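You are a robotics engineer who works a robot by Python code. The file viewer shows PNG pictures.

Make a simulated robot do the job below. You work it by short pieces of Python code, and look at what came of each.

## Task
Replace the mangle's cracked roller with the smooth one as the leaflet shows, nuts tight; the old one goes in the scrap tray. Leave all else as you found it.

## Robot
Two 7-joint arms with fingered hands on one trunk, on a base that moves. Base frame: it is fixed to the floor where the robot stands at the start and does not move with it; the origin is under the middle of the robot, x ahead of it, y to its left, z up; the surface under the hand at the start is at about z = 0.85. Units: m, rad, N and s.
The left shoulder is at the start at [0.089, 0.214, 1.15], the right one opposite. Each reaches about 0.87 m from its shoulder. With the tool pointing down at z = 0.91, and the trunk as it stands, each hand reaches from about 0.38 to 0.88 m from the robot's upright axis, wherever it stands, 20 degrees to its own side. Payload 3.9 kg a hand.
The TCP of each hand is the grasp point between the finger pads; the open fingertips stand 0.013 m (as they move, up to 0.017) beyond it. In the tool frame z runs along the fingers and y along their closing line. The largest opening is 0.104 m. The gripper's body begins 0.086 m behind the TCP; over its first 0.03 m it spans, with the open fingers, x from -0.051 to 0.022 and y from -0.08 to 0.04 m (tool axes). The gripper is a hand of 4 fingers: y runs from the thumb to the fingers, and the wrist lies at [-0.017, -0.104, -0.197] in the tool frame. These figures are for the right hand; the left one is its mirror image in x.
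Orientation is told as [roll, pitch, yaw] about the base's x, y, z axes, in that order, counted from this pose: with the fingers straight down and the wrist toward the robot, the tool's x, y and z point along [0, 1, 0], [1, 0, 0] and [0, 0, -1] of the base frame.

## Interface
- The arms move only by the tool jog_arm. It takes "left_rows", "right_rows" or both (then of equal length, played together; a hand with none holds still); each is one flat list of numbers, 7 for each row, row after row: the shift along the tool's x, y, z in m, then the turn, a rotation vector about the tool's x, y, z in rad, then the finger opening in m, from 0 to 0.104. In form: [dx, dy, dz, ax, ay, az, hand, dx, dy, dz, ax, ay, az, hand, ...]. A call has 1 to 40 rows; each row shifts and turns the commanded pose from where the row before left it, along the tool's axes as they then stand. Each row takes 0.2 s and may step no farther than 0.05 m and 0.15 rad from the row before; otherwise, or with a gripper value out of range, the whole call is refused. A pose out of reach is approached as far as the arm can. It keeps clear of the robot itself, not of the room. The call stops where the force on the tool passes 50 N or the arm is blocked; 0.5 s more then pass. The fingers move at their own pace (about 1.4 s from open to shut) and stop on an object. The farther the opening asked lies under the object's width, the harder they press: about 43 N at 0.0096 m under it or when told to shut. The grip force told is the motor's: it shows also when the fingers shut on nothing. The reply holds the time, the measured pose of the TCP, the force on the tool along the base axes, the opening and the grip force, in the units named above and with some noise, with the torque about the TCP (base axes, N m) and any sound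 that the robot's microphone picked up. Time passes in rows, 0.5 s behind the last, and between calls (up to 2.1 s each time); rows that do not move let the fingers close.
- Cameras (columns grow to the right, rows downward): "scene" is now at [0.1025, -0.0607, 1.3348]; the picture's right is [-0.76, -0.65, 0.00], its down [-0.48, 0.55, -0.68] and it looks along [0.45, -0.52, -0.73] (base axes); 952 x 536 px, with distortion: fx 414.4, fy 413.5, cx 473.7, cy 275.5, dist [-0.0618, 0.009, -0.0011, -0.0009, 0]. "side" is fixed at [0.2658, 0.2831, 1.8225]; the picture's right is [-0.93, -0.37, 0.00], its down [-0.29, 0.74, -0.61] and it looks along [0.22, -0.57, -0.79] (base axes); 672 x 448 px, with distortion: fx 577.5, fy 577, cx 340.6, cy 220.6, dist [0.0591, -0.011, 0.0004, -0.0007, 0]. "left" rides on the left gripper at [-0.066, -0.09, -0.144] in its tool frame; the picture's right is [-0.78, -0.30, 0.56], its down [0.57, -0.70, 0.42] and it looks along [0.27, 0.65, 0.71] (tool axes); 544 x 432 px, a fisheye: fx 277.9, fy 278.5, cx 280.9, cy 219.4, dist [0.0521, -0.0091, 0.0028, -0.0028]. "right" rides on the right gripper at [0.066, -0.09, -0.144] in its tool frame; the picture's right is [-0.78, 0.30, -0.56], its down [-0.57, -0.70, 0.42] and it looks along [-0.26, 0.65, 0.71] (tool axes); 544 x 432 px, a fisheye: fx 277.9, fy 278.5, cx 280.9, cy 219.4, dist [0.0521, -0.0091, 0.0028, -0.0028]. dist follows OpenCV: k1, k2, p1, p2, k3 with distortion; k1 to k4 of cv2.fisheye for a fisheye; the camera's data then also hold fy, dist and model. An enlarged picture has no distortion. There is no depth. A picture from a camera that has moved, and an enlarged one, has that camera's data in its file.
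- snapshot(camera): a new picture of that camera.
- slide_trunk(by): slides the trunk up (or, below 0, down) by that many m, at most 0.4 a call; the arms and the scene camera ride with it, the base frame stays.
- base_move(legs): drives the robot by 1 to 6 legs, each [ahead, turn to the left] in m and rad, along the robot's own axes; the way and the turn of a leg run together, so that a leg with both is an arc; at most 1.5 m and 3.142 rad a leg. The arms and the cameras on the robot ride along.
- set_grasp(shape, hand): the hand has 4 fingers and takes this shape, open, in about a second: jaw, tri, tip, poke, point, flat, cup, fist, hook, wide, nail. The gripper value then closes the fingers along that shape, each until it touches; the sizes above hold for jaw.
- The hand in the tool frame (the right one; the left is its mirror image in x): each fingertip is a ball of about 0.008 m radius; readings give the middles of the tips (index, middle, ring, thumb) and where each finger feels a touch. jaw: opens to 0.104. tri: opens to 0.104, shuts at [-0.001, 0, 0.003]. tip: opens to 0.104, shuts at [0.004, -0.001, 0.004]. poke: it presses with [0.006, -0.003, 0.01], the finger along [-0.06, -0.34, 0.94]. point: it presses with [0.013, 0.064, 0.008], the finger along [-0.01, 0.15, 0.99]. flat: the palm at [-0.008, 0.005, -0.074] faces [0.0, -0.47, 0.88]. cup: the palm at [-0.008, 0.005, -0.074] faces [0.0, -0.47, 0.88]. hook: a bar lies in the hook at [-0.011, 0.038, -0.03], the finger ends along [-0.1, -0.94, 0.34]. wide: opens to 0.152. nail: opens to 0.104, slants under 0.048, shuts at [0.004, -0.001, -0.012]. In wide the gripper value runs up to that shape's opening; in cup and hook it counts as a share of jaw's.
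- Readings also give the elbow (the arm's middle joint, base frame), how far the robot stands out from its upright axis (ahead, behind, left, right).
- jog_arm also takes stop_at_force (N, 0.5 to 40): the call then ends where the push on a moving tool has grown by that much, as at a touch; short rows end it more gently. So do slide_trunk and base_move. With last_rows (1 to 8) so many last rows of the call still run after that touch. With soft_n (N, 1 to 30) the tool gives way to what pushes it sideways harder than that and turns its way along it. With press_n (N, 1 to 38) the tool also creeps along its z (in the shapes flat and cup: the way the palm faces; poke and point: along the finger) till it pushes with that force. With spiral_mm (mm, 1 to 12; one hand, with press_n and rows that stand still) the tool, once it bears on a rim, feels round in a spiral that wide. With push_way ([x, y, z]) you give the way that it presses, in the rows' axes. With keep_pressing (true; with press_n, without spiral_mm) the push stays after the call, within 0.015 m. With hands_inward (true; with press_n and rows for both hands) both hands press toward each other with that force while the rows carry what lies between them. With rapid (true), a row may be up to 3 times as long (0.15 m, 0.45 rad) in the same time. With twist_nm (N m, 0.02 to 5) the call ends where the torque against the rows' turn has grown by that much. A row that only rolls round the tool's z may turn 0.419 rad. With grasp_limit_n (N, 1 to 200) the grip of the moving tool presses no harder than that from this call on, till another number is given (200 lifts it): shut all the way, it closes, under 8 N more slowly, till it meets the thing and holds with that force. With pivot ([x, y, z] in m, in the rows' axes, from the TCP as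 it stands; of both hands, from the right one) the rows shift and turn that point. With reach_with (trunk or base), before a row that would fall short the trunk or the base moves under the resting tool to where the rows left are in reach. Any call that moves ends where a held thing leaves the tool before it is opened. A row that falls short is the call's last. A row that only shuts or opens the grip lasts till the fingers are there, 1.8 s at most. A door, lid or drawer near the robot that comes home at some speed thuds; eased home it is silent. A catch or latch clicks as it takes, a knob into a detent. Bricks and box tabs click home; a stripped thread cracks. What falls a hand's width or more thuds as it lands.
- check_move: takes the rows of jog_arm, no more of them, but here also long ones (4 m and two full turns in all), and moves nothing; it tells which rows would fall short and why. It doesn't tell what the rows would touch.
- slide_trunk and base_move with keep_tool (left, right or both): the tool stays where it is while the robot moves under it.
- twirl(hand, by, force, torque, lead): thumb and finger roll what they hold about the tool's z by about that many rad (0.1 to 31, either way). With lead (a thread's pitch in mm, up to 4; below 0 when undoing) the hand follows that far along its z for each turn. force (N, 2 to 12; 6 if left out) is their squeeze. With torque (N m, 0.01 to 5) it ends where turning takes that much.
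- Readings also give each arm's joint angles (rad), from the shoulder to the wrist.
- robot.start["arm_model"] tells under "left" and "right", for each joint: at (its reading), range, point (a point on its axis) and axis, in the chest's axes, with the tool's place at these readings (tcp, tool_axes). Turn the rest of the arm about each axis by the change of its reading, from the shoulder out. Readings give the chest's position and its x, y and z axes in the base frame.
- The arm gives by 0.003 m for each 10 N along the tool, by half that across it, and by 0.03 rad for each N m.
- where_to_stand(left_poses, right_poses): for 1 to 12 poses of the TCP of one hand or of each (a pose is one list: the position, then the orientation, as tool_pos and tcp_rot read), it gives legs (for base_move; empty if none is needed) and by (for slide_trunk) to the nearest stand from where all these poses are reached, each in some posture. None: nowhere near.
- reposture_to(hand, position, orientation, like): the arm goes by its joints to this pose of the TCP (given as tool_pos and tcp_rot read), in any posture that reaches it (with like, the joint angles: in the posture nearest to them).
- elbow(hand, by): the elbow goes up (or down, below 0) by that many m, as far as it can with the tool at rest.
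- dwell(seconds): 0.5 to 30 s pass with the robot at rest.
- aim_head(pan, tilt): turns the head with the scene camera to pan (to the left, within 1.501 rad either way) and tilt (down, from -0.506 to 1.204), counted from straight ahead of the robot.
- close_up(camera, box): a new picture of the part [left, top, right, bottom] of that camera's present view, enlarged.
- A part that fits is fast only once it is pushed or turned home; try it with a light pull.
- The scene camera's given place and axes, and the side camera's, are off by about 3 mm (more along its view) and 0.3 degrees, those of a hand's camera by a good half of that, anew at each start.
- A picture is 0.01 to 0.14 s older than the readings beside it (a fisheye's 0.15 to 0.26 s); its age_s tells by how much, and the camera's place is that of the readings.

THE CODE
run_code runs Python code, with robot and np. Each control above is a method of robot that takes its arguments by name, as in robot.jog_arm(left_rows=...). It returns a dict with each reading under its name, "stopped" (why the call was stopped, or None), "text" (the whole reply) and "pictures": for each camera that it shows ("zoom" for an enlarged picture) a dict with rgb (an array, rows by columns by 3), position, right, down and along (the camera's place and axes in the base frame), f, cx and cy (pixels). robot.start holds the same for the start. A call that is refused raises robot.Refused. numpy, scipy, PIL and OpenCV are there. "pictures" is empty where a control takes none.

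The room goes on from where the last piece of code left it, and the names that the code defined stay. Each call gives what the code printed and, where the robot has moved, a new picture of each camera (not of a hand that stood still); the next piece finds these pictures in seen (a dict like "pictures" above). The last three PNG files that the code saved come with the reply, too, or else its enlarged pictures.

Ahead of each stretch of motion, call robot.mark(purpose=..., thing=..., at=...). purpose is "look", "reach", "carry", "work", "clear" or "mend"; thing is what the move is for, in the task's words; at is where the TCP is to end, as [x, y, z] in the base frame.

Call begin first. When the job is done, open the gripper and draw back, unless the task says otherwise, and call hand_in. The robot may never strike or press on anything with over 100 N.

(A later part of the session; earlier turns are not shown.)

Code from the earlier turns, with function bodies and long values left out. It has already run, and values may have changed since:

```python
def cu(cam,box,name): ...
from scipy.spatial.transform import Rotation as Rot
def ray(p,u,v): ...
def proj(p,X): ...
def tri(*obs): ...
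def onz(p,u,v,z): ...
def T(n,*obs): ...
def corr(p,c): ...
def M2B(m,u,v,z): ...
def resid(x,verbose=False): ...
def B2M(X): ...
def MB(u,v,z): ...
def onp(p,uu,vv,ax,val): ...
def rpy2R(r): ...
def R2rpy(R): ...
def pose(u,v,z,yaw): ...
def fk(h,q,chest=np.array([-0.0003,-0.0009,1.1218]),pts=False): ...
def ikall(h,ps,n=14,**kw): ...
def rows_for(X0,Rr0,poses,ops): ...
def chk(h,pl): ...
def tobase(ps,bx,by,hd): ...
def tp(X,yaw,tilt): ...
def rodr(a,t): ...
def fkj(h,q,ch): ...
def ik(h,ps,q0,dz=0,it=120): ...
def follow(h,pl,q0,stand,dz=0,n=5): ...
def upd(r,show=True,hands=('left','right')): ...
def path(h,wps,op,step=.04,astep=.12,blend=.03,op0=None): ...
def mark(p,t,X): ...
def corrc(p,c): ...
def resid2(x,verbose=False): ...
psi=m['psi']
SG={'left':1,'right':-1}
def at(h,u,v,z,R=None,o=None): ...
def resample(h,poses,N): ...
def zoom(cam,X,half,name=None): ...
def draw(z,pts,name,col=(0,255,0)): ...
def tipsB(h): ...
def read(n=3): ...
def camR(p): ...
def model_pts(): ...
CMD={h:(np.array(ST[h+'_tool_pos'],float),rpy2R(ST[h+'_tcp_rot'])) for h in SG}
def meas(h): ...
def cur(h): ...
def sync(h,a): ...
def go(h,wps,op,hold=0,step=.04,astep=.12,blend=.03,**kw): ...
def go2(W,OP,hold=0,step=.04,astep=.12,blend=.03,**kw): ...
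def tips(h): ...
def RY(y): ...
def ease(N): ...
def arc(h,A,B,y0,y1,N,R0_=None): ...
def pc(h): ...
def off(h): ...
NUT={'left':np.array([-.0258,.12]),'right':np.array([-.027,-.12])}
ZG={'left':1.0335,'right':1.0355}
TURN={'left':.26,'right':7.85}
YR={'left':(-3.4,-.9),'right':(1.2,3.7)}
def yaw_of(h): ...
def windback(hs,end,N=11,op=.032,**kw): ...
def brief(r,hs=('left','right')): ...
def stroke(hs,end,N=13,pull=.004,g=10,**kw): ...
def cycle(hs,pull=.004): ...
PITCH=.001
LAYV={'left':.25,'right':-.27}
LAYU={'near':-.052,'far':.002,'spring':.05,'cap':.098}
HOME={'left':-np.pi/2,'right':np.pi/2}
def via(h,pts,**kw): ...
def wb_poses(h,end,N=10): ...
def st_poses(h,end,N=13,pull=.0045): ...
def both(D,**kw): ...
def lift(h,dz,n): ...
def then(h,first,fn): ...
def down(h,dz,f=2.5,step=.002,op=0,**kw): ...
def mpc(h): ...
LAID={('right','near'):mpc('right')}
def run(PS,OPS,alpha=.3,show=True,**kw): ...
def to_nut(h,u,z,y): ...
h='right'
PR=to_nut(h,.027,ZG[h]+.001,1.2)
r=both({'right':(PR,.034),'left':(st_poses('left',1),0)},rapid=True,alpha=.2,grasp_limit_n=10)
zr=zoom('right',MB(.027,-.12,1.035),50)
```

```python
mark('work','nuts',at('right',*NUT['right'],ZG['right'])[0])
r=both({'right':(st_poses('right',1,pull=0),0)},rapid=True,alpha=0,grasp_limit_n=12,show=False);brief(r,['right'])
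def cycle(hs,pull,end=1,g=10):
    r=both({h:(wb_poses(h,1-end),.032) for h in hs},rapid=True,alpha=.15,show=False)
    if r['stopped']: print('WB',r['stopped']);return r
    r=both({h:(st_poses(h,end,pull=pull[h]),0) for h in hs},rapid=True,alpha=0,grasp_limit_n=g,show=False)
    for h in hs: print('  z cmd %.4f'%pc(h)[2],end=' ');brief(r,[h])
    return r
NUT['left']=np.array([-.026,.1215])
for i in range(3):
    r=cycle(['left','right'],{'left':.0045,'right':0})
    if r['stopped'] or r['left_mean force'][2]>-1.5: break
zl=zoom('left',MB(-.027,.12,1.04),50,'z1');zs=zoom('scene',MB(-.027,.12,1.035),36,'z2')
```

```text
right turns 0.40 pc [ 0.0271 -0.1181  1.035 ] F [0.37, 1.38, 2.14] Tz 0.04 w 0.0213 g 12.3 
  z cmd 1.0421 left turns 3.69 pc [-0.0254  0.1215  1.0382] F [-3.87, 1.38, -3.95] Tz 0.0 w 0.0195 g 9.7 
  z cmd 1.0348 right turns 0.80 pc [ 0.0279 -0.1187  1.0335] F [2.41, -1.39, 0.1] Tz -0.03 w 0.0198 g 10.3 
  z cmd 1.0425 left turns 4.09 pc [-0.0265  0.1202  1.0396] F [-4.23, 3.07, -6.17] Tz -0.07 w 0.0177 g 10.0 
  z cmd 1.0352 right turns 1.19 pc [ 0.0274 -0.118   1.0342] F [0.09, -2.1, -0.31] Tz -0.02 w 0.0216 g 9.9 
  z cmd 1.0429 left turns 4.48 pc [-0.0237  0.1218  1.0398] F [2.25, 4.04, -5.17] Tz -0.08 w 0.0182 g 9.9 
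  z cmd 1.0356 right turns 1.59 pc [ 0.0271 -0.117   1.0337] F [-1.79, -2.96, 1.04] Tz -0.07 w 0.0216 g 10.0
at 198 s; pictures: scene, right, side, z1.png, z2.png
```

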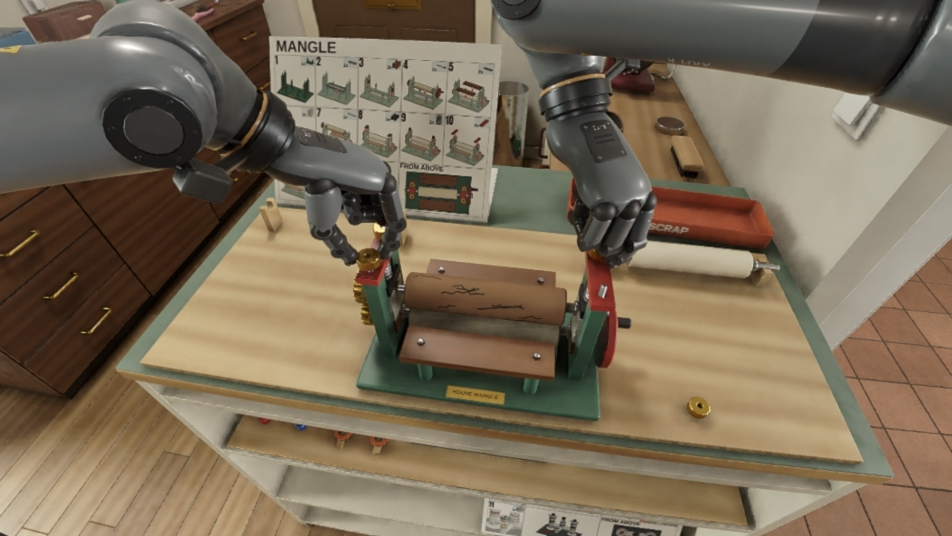

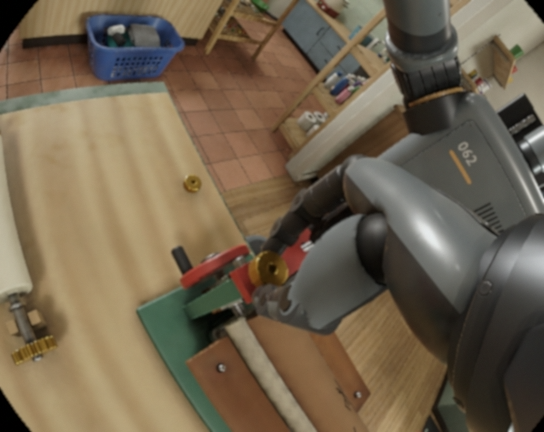

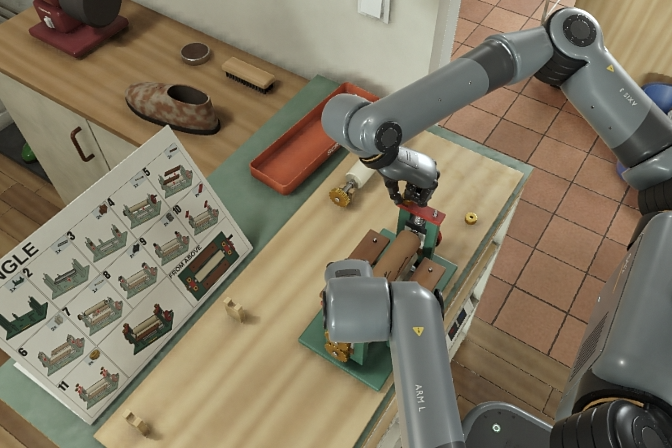

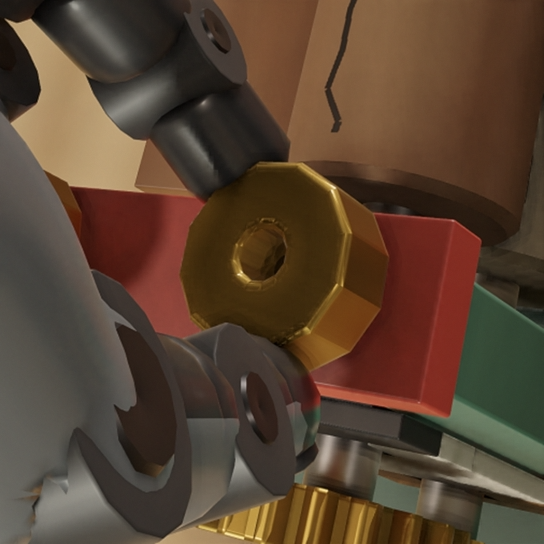

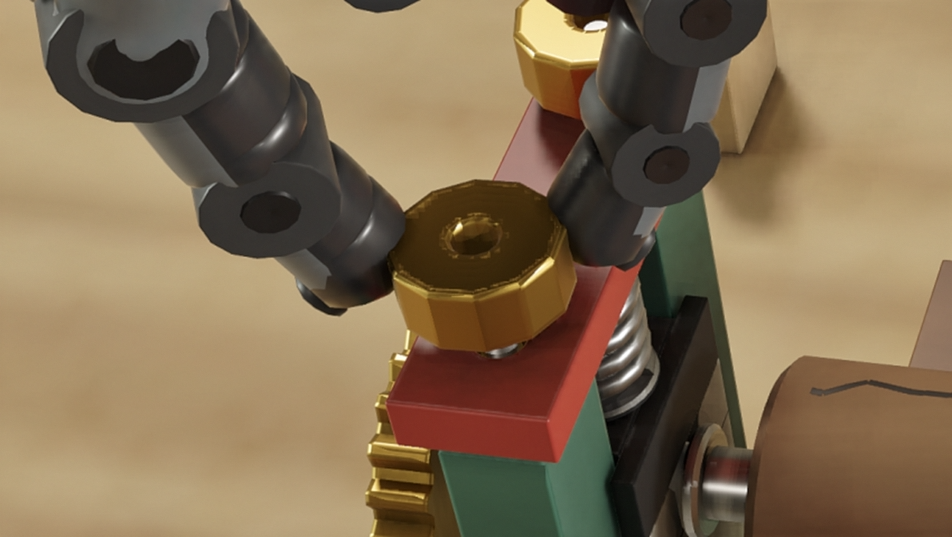

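```python
ZG['left']-=.0008;NUT['right']=np.array([.027,-.1203])
for i in range(2):
    r=cycle(['left','right'],{'left':.0048,'right':0})
    if r['stopped'] or r['left_mean force'][2]>-1.8: break
zl=zoom('left',MB(-.027,.12,1.04),50,'z1');zs=zoom('scene',MB(-.027,.12,1.035),36,'z2')
```

```text
z cmd 1.0428 left turns 4.88 pc [-0.0235  0.1192  1.0425] F [-2.2, 2.71, -0.87] Tz -0.01 w 0.0185 g 10.3 
  z cmd 1.0360 right turns 1.99 pc [ 0.0271 -0.1188  1.0353] F [0.47, -3.46, 0.76] Tz -0.03 w 0.0182 g 10.3
at 206 s; pictures: scene, right, side, z1.png, z2.png
```

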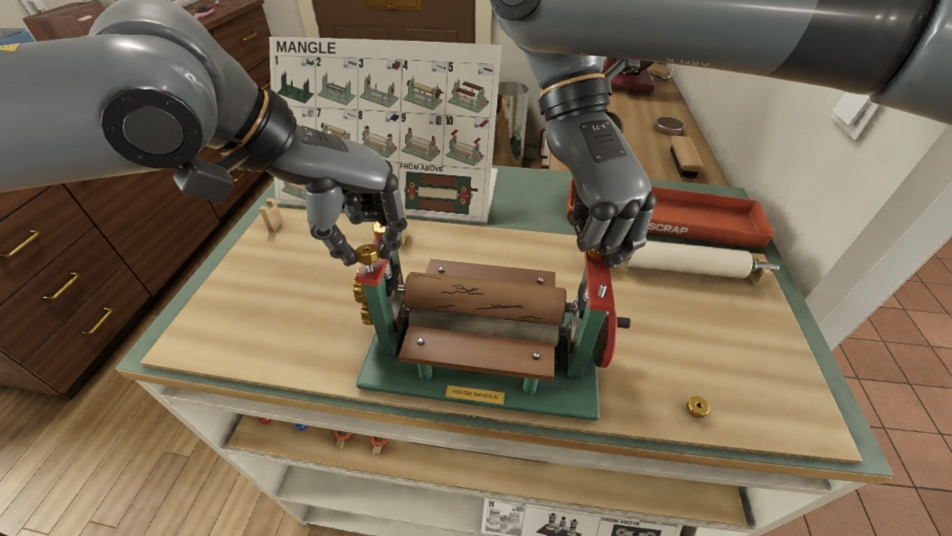

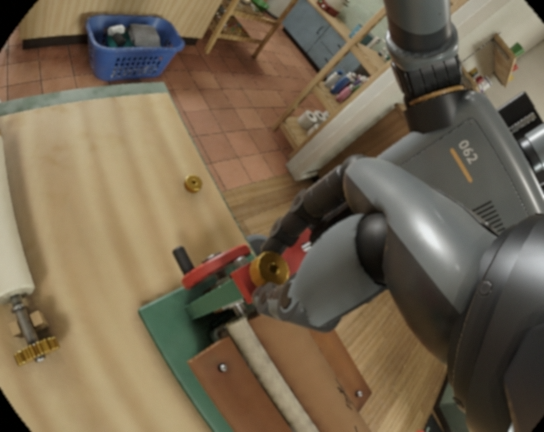

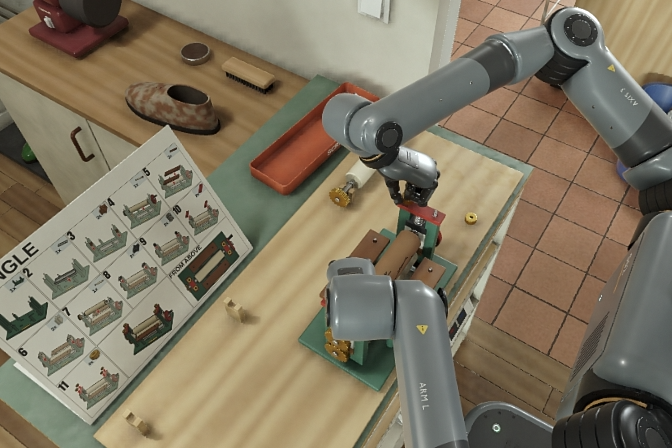

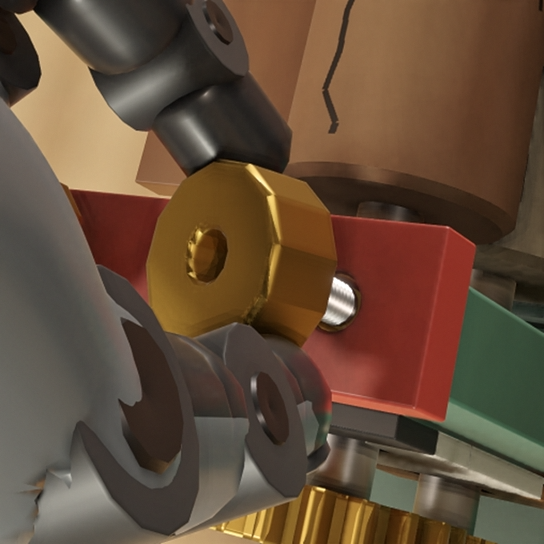

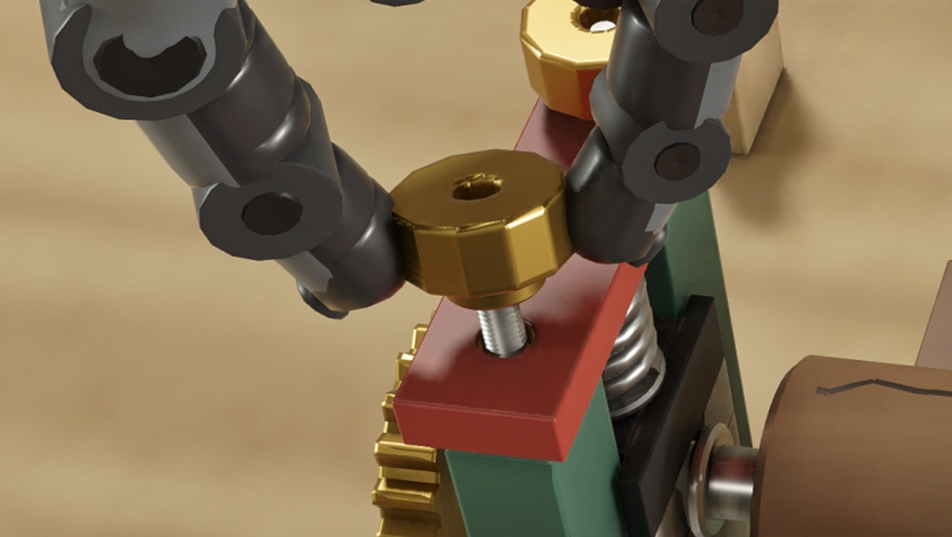

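```python
def carry_out(h,u,zend,zl=.02,dxy=(0,0)):
    s=SG[h];p=pc(h);y=yaw_of(h);X,R=cur(h);d=MB(*dxy,0)-MB(0,0,0)
    P1=[(X+d*min(1,(k+1)/2)+[0,0,zl*(k+1)/3],R) for k in range(3)]
    return then(h,P1,lambda:via(h,[(p[0],p[1]+s*.005,1.077,y+(HOME[h]-y)*.1),(p[0]*.3+u*.7,LAYV[h]-s*.035,1.05,y+(HOME[h]-y)*.6),(u,LAYV[h],.95,HOME[h]),(u,LAYV[h],zend,HOME[h])],step=.036,astep=.22))
h='left';mark('carry','nut',at(h,LAYU['near'],LAYV[h],.873)[0])
r=both({'left':(carry_out(h,LAYU['near'],.884,dxy=(-.0015,.001)),0),'right':(wb_poses('right',0),.032)},rapid=True,alpha=.2)
r=down('left',.02,2)
print(mpc('left'),tips('left'))
zs=zoom('scene',MB(LAYU['near'],LAYV[h],.87),36,'z1');zl=zoom('left',MB(LAYU['near'],LAYV[h],.87),50,'z2')
```

```text
left err mm [ 4.8 -0.2 -1.1]
right err mm [-0.8  2.8 -1. ]
t 209.4 stopped: None
  left pc [-0.0472  0.2498  0.8829] rpy [-0.002   0.003  -1.5694] F [0.6, 0.6, -0.4] T [0.02, -0.02, -0.02] w 0.0202 g 10.1
  right pc [ 0.0262 -0.1174  1.035 ] rpy [ 0.002  -0.005   1.2006] F [-0.3, 0.9, 0.1] T [0.0, 0.01, -0.03] w 0.0303 g 0.1
left err mm [2.6 0.5 0.1]
t 211.6 stopped: stopped in row 9 (left hand): the force on the tool changed by as much as was asked; the commanded pose now lies on the row's line, as far along as the tool got
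  left pc [-0.0485  0.2504  0.8699] rpy [-0.002   0.     -1.5764] F [0.2, 0.1, 1.0] T [-0.01, 0.04, 0.02] w 0.0186 g 10.4
[-0.0485  0.2504  0.8699] [[-0.0526  0.2333  0.8695]
 [-0.0447  0.2669  0.8691]]
at 212 s; pictures: scene, right, left, side, z1.png, z2.png
```

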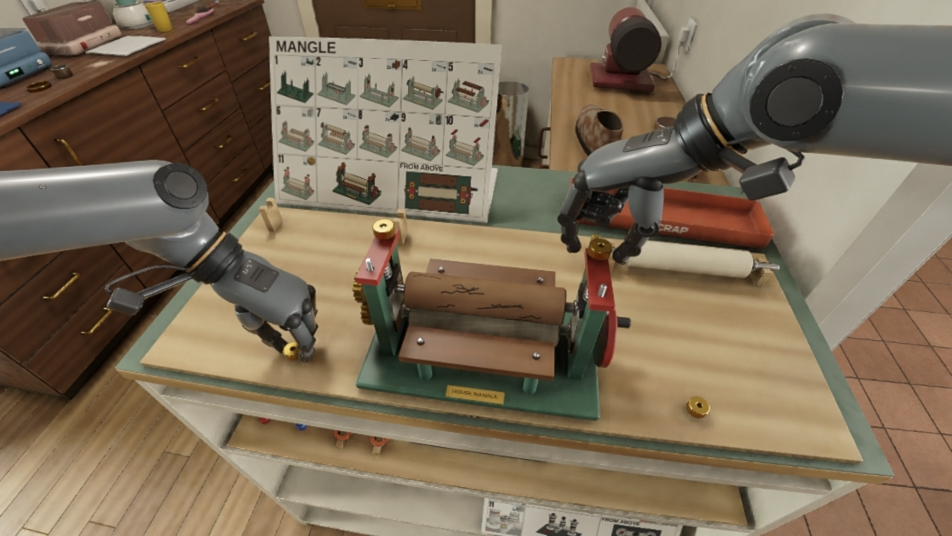

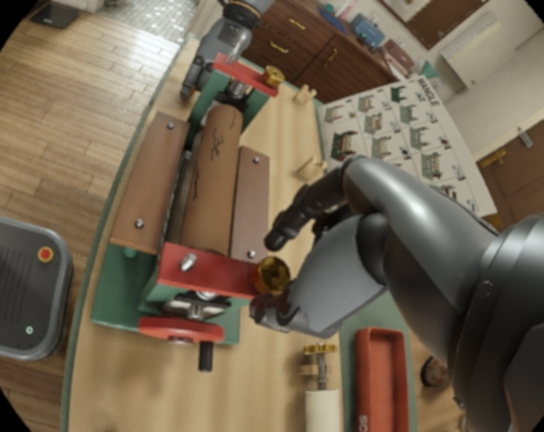

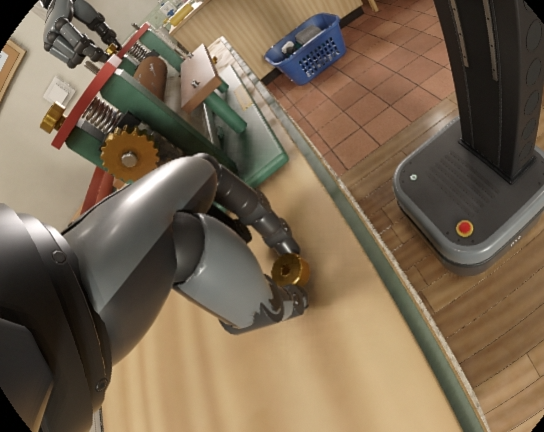

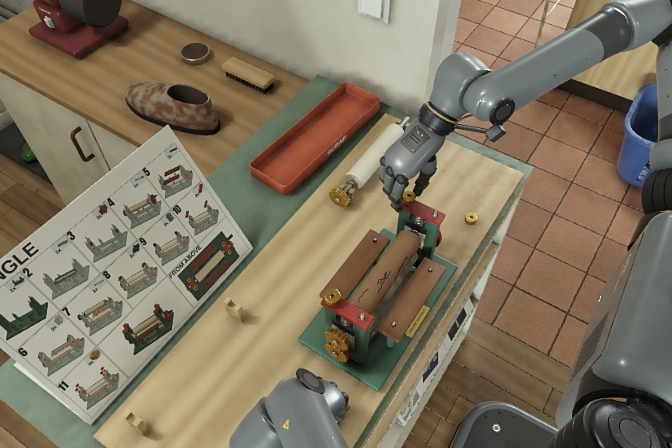

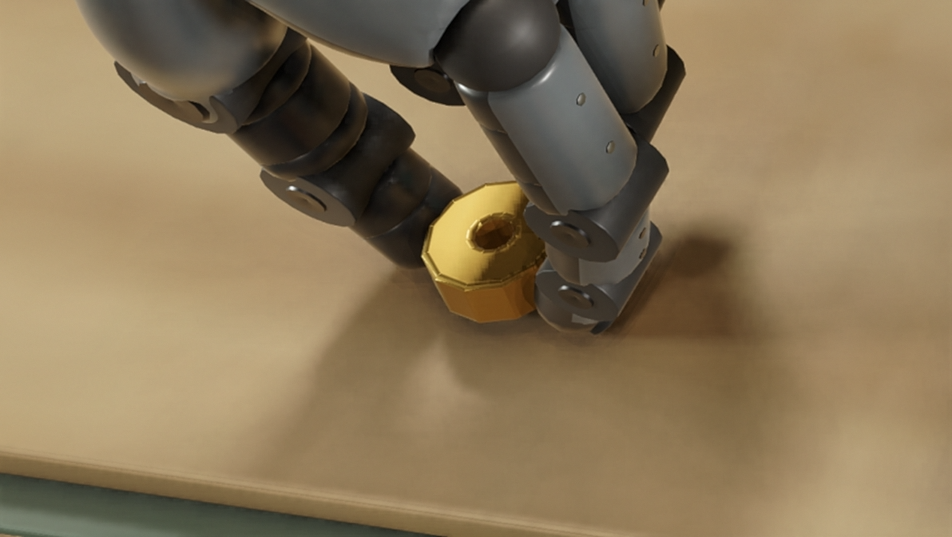

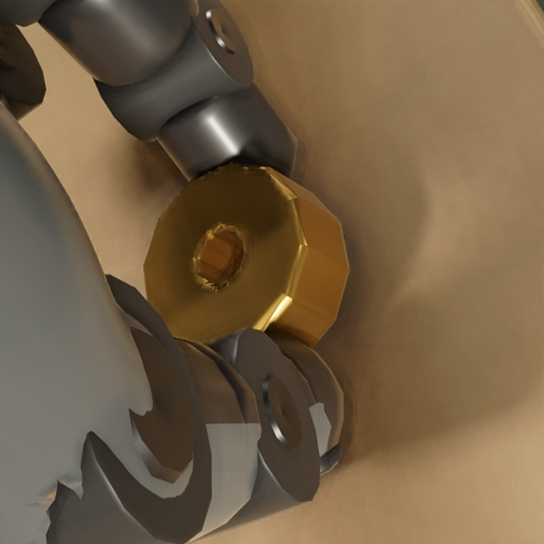

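```python
LAID[('left','near')]=mpc('left');sync('left',.6)
h='left';NUT[h]=np.array([.0275,.1205]);ZG[h]=1.0335;TURN[h]=0
mark('reach','nut',at(h,*NUT[h],ZG[h])[0])
PL=to_nut(h,NUT[h][0],ZG[h]+.001,-3.4);print(len(PL))
r=both({'left':(PL,.034)},rapid=True,alpha=.35)
zl=zoom('left',MB(.027,.12,1.035),50);draw(zl,[MB(.027,.12,1.0382)],'z1');zs=zoom('scene',MB(LAYU['near'],LAYV[h],.87),36,'z2')
```

```text
18
left err mm [-0.3 -0.1  0.4]
t 216.4 stopped: None
  left pc [0.0272 0.1204 1.0349] rpy [-0.006   0.001   2.8826] F [-0.1, -0.1, 0.3] T [-0.02, 0.02, -0.05] w 0.035 g 0.0
at 216 s; pictures: scene, left, side, z1.png, z2.png
```

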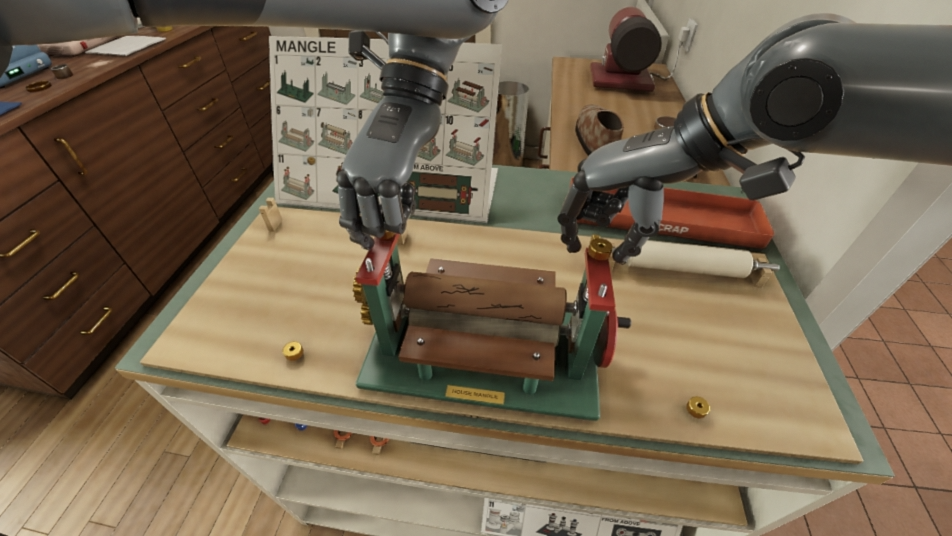

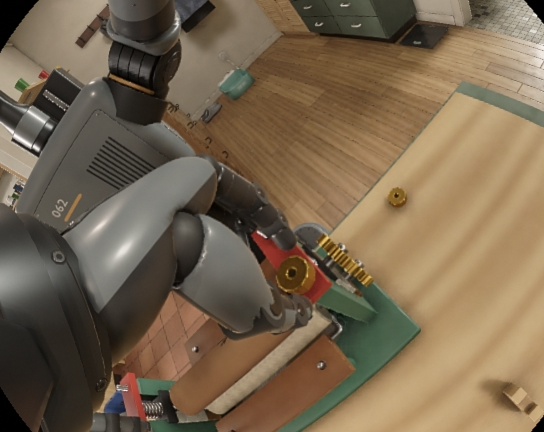

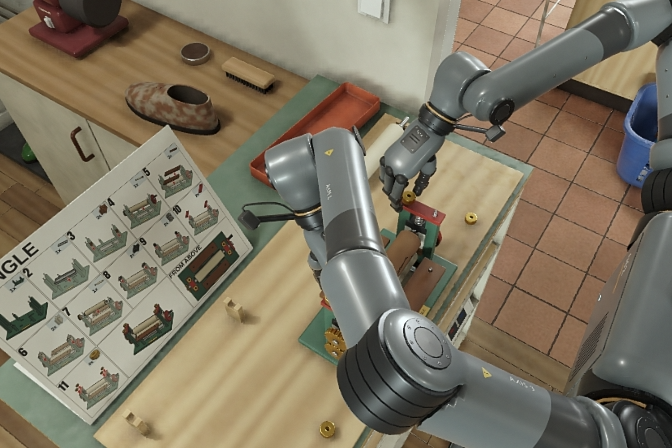

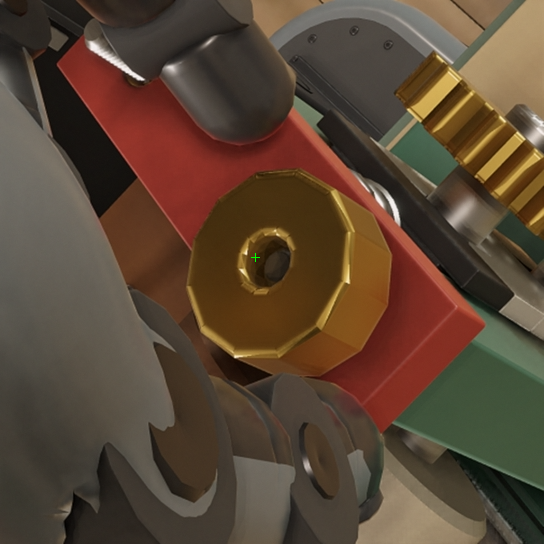

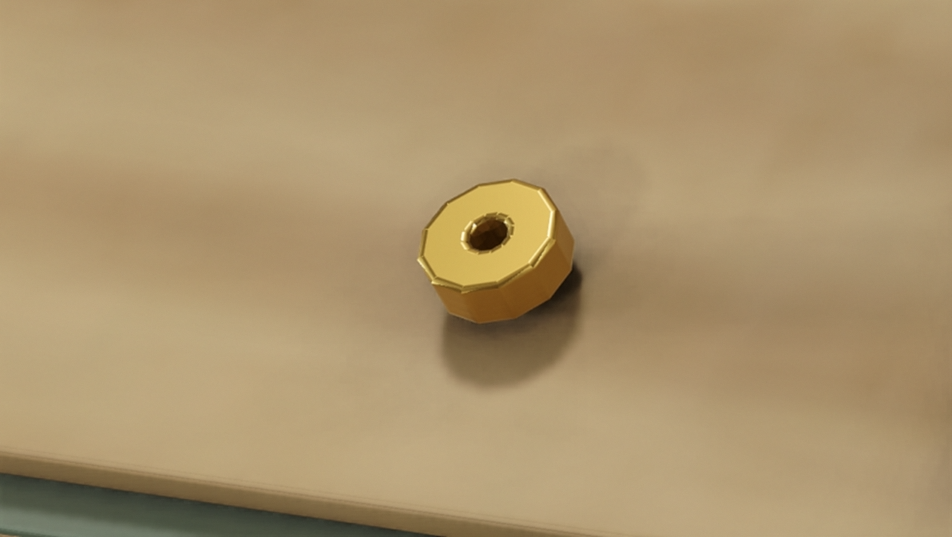

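```python
NUT['left']=np.array([.027,.1215]);sync('right',.3)
mark('work','nuts',at('left',*NUT['left'],ZG['left'])[0])
r=both({h:(st_poses(h,1,pull=0),0) for h in SG},rapid=True,alpha=0,grasp_limit_n=12,show=False);brief(r)
for i in range(7):
    pull={h:(.0045 if TURN[h]/2/np.pi>3.3 else 0) for h in SG}
    r=cycle(['left','right'],pull)
    if r['stopped'] or (pull['right'] and r['right_mean force'][2]>-1.8): break
    if max(np.linalg.norm(r[h+'_mean force']) for h in SG)>12 or min(r[h+'_gripper_width'] for h in SG)<.012: break
za=zoom('left',MB(0,-.12,1.035),40,'z1');zr=zoom('right',MB(.027,-.12,1.04),50,'z2')
```

```text
left turns 0.40 pc [0.0282 0.1191 1.0338] F [0.53, 2.77, 0.54] Tz -0.03 w 0.0181 g 11.9 
right turns 2.39 pc [ 0.0267 -0.1192  1.0341] F [-0.31, -6.24, -1.27] Tz -0.07 w 0.0171 g 12.2 
  z cmd 1.0343 left turns 0.80 pc [0.0269 0.1209 1.0339] F [1.06, 3.0, 0.0] Tz -0.06 w 0.0179 g 10.3 
  z cmd 1.0368 right turns 2.79 pc [ 0.0265 -0.1195  1.0355] F [-1.85, -5.62, -0.11] Tz -0.04 w 0.0189 g 9.8 
  z cmd 1.0347 left turns 1.19 pc [0.0286 0.1199 1.0345] F [-0.13, 3.8, -0.17] Tz -0.03 w 0.0185 g 10.5 
  z cmd 1.0372 right turns 3.18 pc [ 0.0252 -0.1181  1.0354] F [-1.46, -4.16, -0.71] Tz -0.01 w 0.0198 g 10.3 
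  z cmd 1.0351 left turns 1.59 pc [0.0285 0.1209 1.0342] F [-0.43, 4.14, 0.77] Tz -0.07 w 0.0213 g 9.9 
  z cmd 1.0376 right turns 3.58 pc [ 0.0258 -0.1197  1.0368] F [-1.14, -4.84, 0.13] Tz -0.04 w 0.0208 g 10.2 
  z cmd 1.0355 left turns 1.99 pc [0.0297 0.1206 1.0347] F [0.31, 3.56, -0.59] Tz -0.03 w 0.0175 g 9.5 
  z cmd 1.0425 right turns 3.98 pc [ 0.0269 -0.1184  1.0385] F [-2.8, -4.03, -4.61] Tz -0.03 w 0.0162 g 10.1 
  z cmd 1.0359 left turns 2.39 pc [0.0289 0.1207 1.0343] F [-1.68, 2.55, 0.07] Tz -0.06 w 0.0204 g 9.6 
  z cmd 1.0429 right turns 4.38 pc [ 0.027  -0.1186  1.0405] F [-1.04, -3.51, -0.32] Tz -0.01 w 0.0186 g 10.2
at 261 s; pictures: scene, right, left, side, z1.png, z2.png
```

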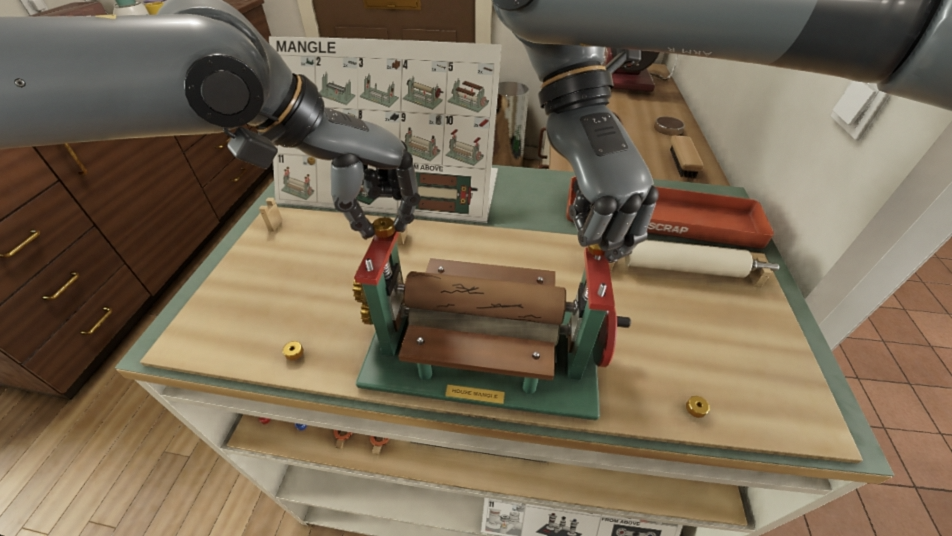

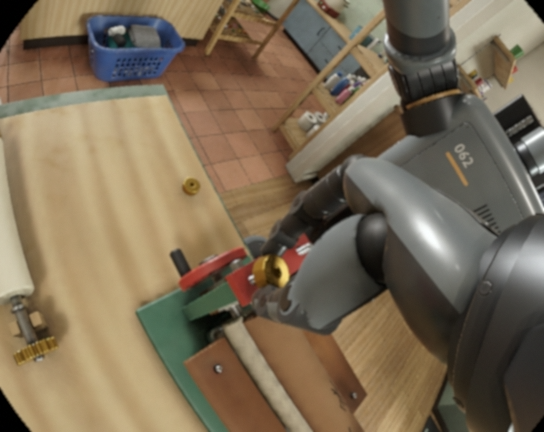

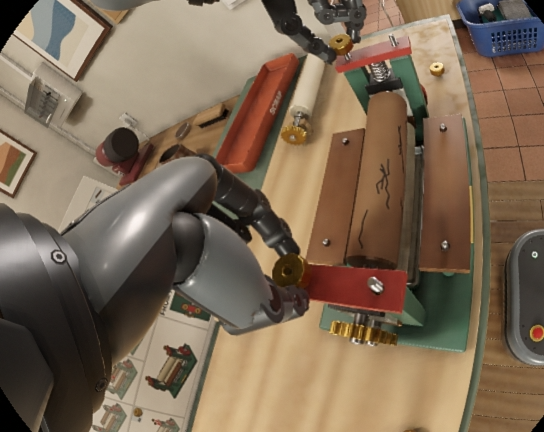

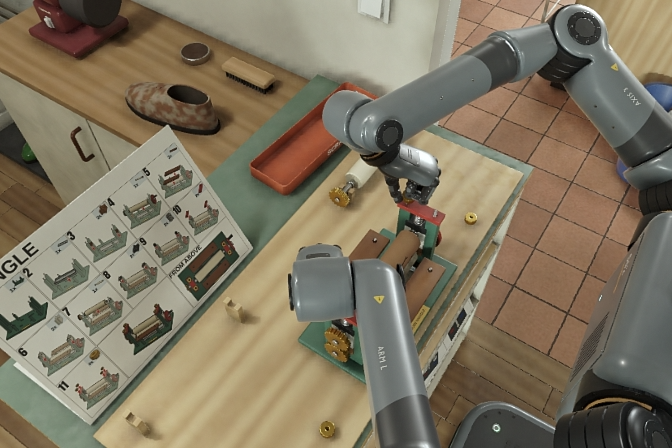

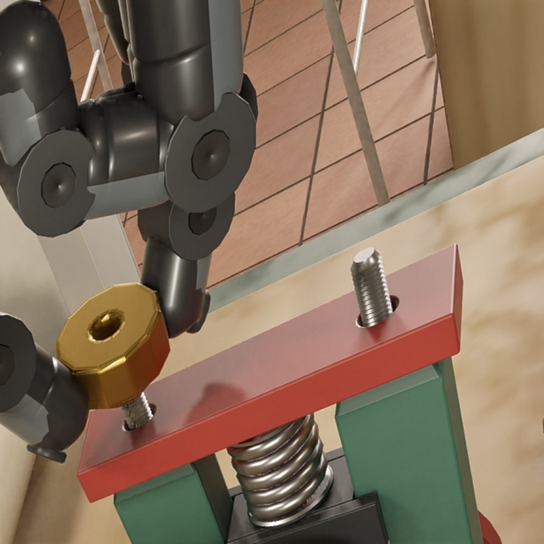

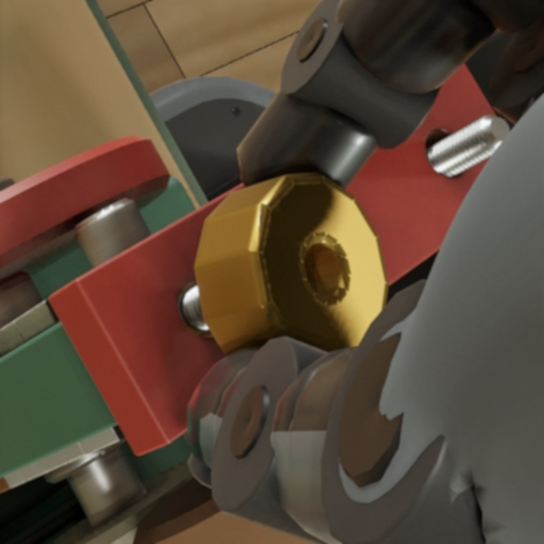

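```python
h='right';LAYV['right']=-.2675;mark('carry','nut',at(h,0,LAYV[h],.873)[0])
r=both({'right':(carry_out(h,0.0,.884,dxy=(-.0005,-.0018)),0),'left':(wb_poses('left',0),.032)},rapid=True,alpha=.35)
r=down('right',.02,2)
print(mpc('right'),tips('right'))
zs=zoom('scene',MB(-.02,LAYV[h],.87),40,'z1');zr=zoom('right',MB(-.02,LAYV[h],.87),70,'z2')
```

```text
right err mm [-0.4  6.2 -4.1]
left err mm [ 1.1 -0.7 -1.6]
t 265.5 stopped: None
  right pc [-0.0005 -0.2613  0.8799] rpy [0.001  0.     1.5696] F [0.0, -0.7, -0.2] T [-0.01, 0.01, 0.03] w 0.0172 g 10.1
  left pc [0.028  0.1208 1.0343] rpy [ 0.002  -0.002   2.8886] F [0.3, 0.7, -0.4] T [0.0, 0.0, 0.05] w 0.0323 g 0.1
right err mm [0.9 2.4 0. ]
t 267.6 stopped: stopped in row 8 (right hand): the force on the tool changed by as much as was asked; the commanded pose now lies on the row's line, as far along as the tool got
  right pc [ 0.0007 -0.2629  0.8696] rpy [0.001  0.     1.5696] F [-0.3, -0.2, 0.8] T [0.03, 0.03, 0.01] w 0.0174 g 9.8
[ 0.0007 -0.2629  0.8696] [[-0.0032 -0.2477  0.8691]
 [ 0.0046 -0.2816  0.8694]]
at 268 s; pictures: scene, right, left, side, z1.png, z2.png
```

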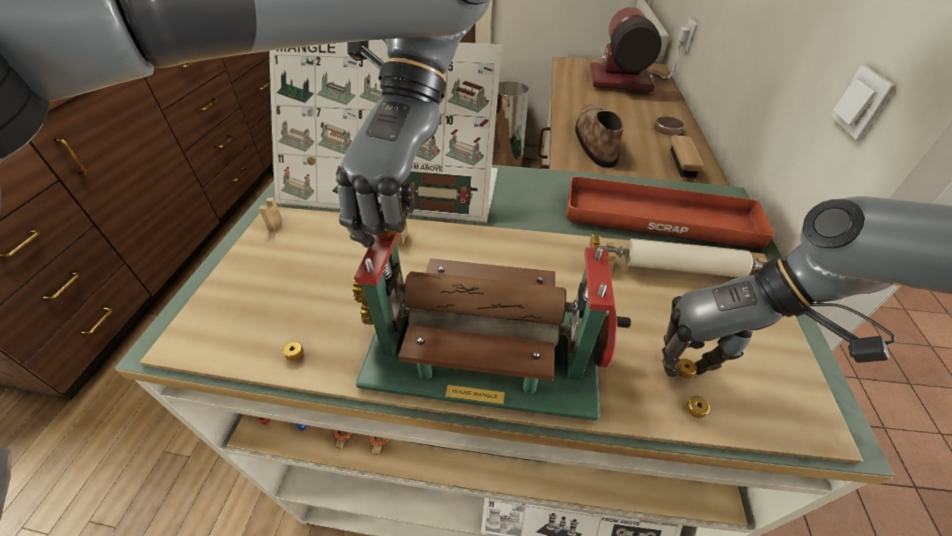

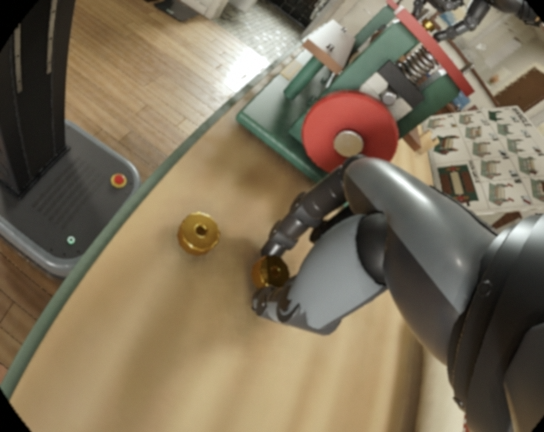

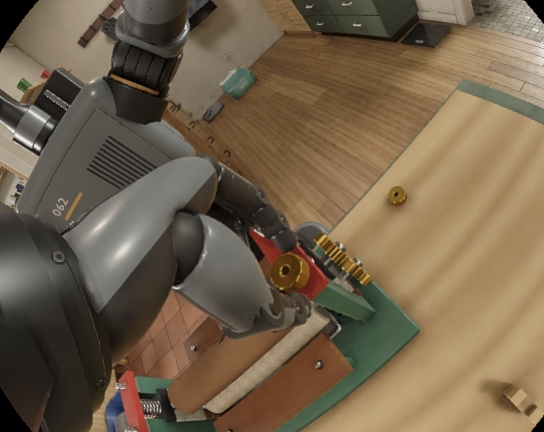

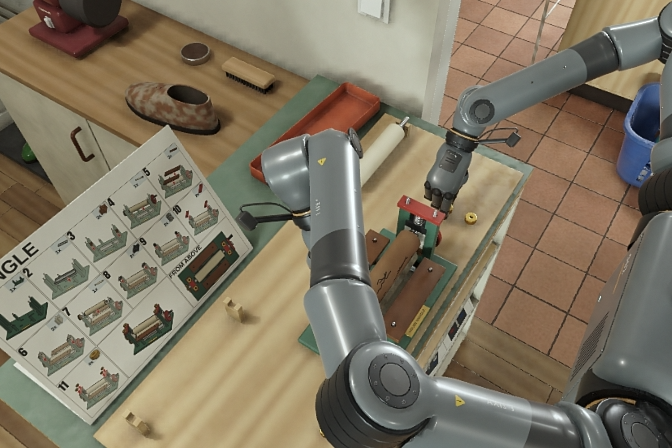

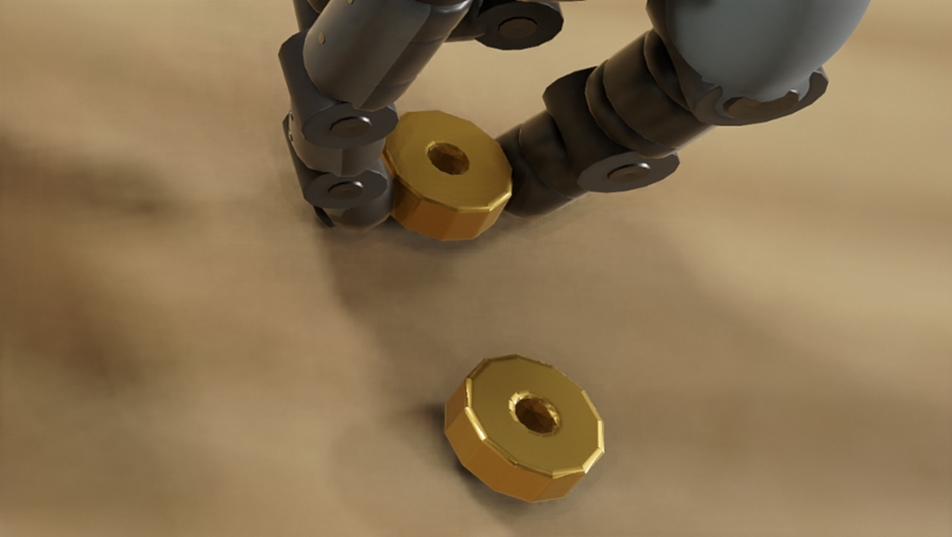

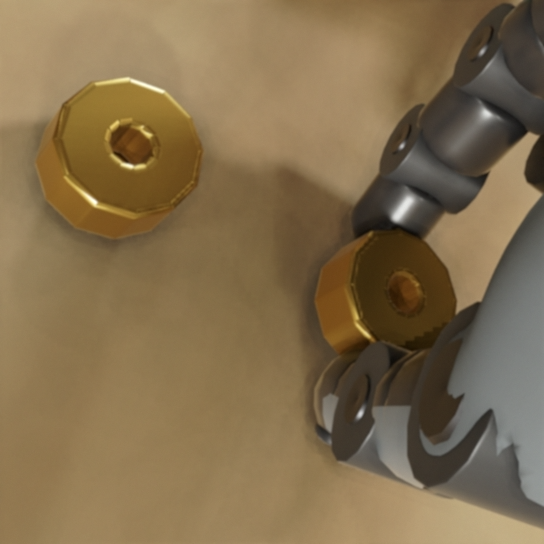

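```python
LAID[('right','far')]=mpc('right');sync('right',.5)
SK={'left':-np.pi/2+.25,'right':np.pi/2-.25}
def to_end(h,u,v,z,y,ztop=1.075):
    s=SG[h];p=pc(h);y0=yaw_of(h)
    P1=[cur(h)]+lift(h,.022,2)
    return then(h,P1,lambda:via(h,[(p[0]*.7+u*.3,p[1]-s*.02,1.0,(y0+y)/2),(u,s*.17,ztop+.005,y),(u,v,ztop,y),(u,v,z,y)],step=.04,astep=.2,blend=.025))
mark('reach','red bar',at('right',0,-.12,1.018)[0])
r=both({'right':(to_end('right',0,-.12,1.04,SK['right']),.038),'left':(st_poses('left',1,pull=0),0)},rapid=True,alpha=0,grasp_limit_n=10)
sync('right',.7);brief(r,['left'])
zr=zoom('right',MB(0,-.12,1.02),75);draw(zr,[MB(a,-.12+b,1.0218) for a in(-.0416,0,.0416) for b in(-.0117,.0117)],'z1')
zs=zoom('scene',MB(-.02,LAYV['right'],.87),40,'z2')
print(tips('right'))
```

```text
right err mm [-1.5 -0.6  1.7]
left err mm [ 1.2  1.3 -2.2]
t 272.4 stopped: None
  right pc [-0.0015 -0.1206  1.0417] rpy [ 0.     -0.005   1.3236] F [0.17, 0.12, -0.18] T [0.0, 0.0, 0.03] w 0.0387 g 0.1
  left pc [0.0282 0.1228 1.0341] rpy [-0.002  -0.003  -0.8964] F [-2.15, 2.83, 0.39] T [0.01, 0.01, -0.01] w 0.0189 g 9.9
left turns 2.79 pc [0.0282 0.1228 1.0341] F [-2.15, 2.83, 0.39] Tz -0.01 w 0.0189 g 9.9 
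[[ 0.0007 -0.0933  1.0403]
 [-0.0041 -0.1476  1.0413]]
at 272 s; pictures: scene, right, left, side, z1.png, z2.png
```

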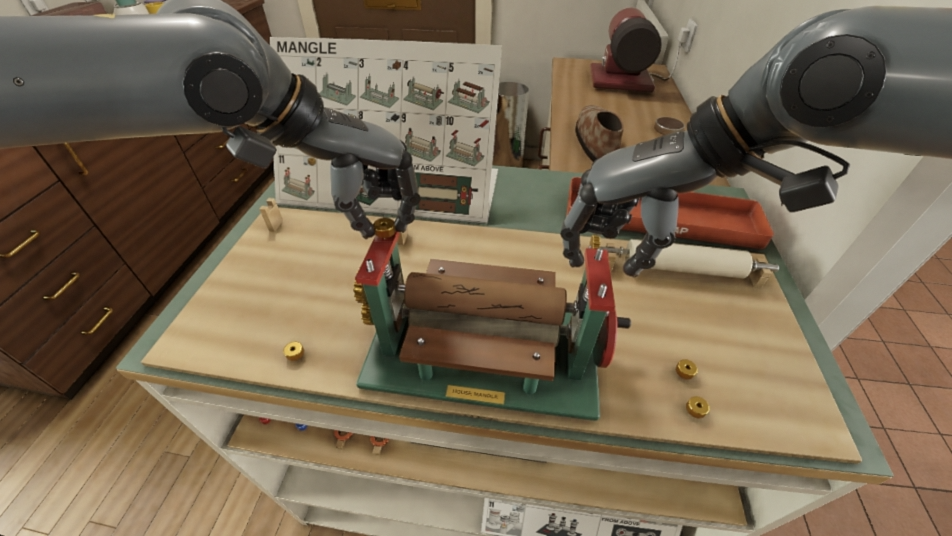

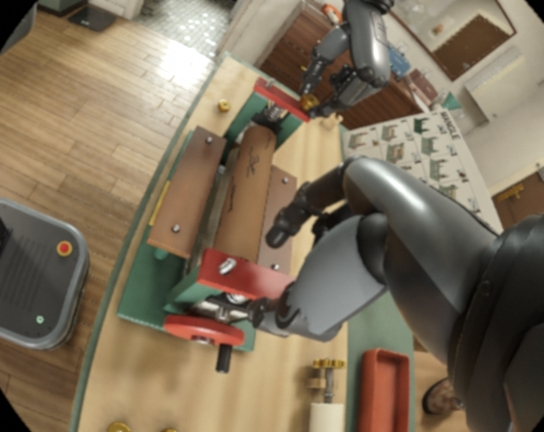

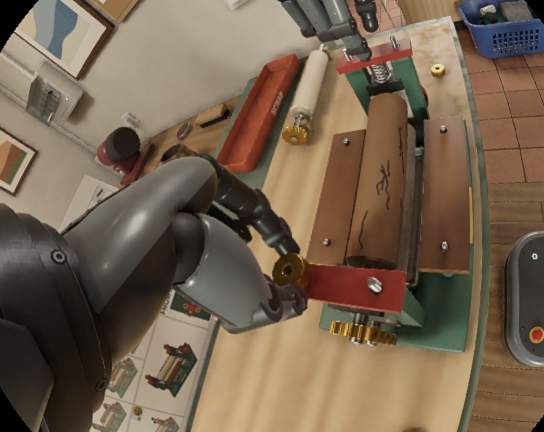

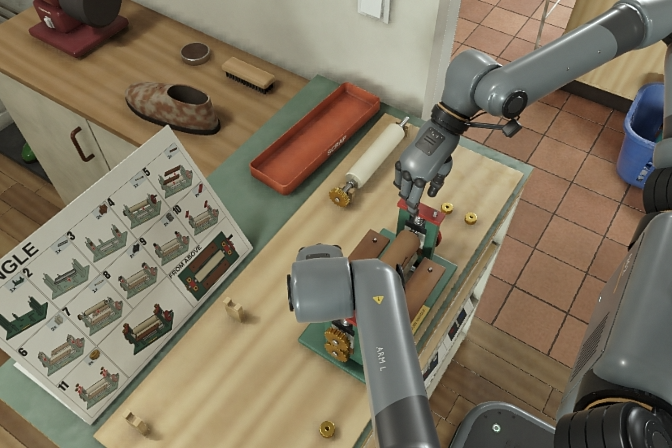

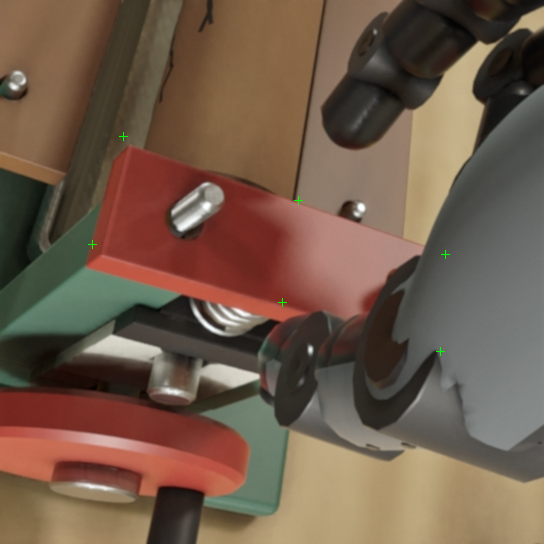

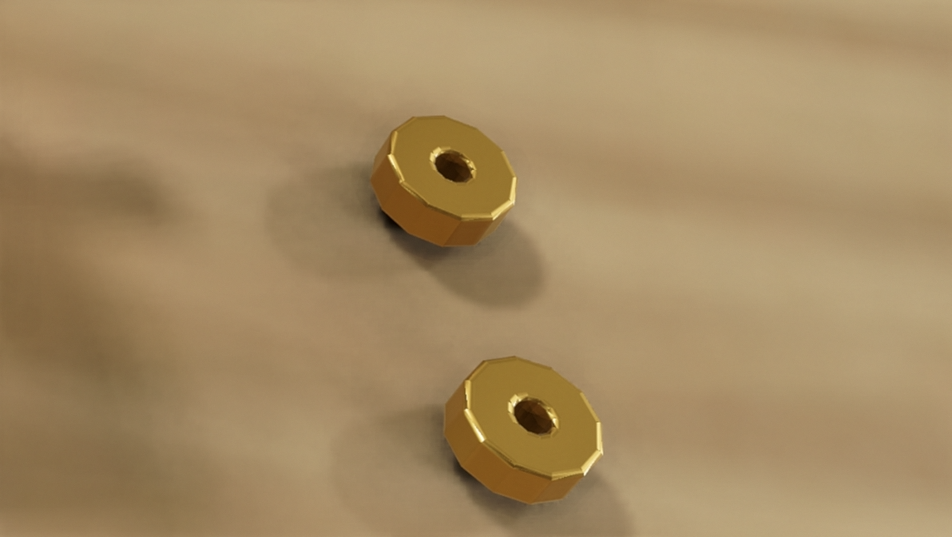

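```python
nR={'far':onp(zs,453,164,2,.8745),'near':onp(zs,533,414,2,.8745)};print(nR,LAID)
h='right'
PR=via(h,[(0,-.1207,1.0175,SK[h])],step=.009)
PR=PR+[PR[-1]]*10
r=both({'right':(PR,[.036]*(len(PR)-9)+[0]*9),'left':(wb_poses('left',0),.032)},rapid=True,alpha=0,grasp_limit_n=9)
sync('left',.15)
print(tips('right'),r.get('right_touch'))
zr=zoom('right',MB(0,-.12,1.02),75);draw(zr,[MB(a,-.12+b,1.0218) for a in(-.0416,0,.0416) for b in(-.0117,.0117)],'z1')
zs=zoom('scene',MB(0,-.12,1.02),40,'z2')
```

```text
{'far': array([ 0.001 , -0.2665,  0.8745]), 'near': array([-0.0526, -0.2697,  0.8745])} {('right', 'near'): array([-0.0543, -0.2667,  0.8702]), ('left', 'near'): array([-0.0485,  0.2504,  0.8699]), ('right', 'far'): array([ 0.0007, -0.2629,  0.8696])}
right err mm [ 1.5  1.4 -0.7]
left err mm [ 0.8  0.3 -0.9]
t 276.2 stopped: None
  right pc [ 0.0015 -0.1193  1.0168] rpy [-0.001   0.003   1.3216] F [0.23, 0.15, 0.16] T [0.01, 0.02, -0.03] w 0.0195 g 9.0
  left pc [0.0278 0.1218 1.0354] rpy [ 0.     -0.004   2.8866] F [0.0, -0.05, -0.08] T [0.0, 0.04, 0.03] w 0.0339 g 0.0
[[ 0.0018 -0.1012  1.0154]
 [ 0.0005 -0.1373  1.0169]] [[0.0063, 0.0116, 0.0035], None, None, [0.0005, -0.0129, 0.0035]]
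at 276 s; pictures: scene, right, left, side, z1.png, z2.png
```

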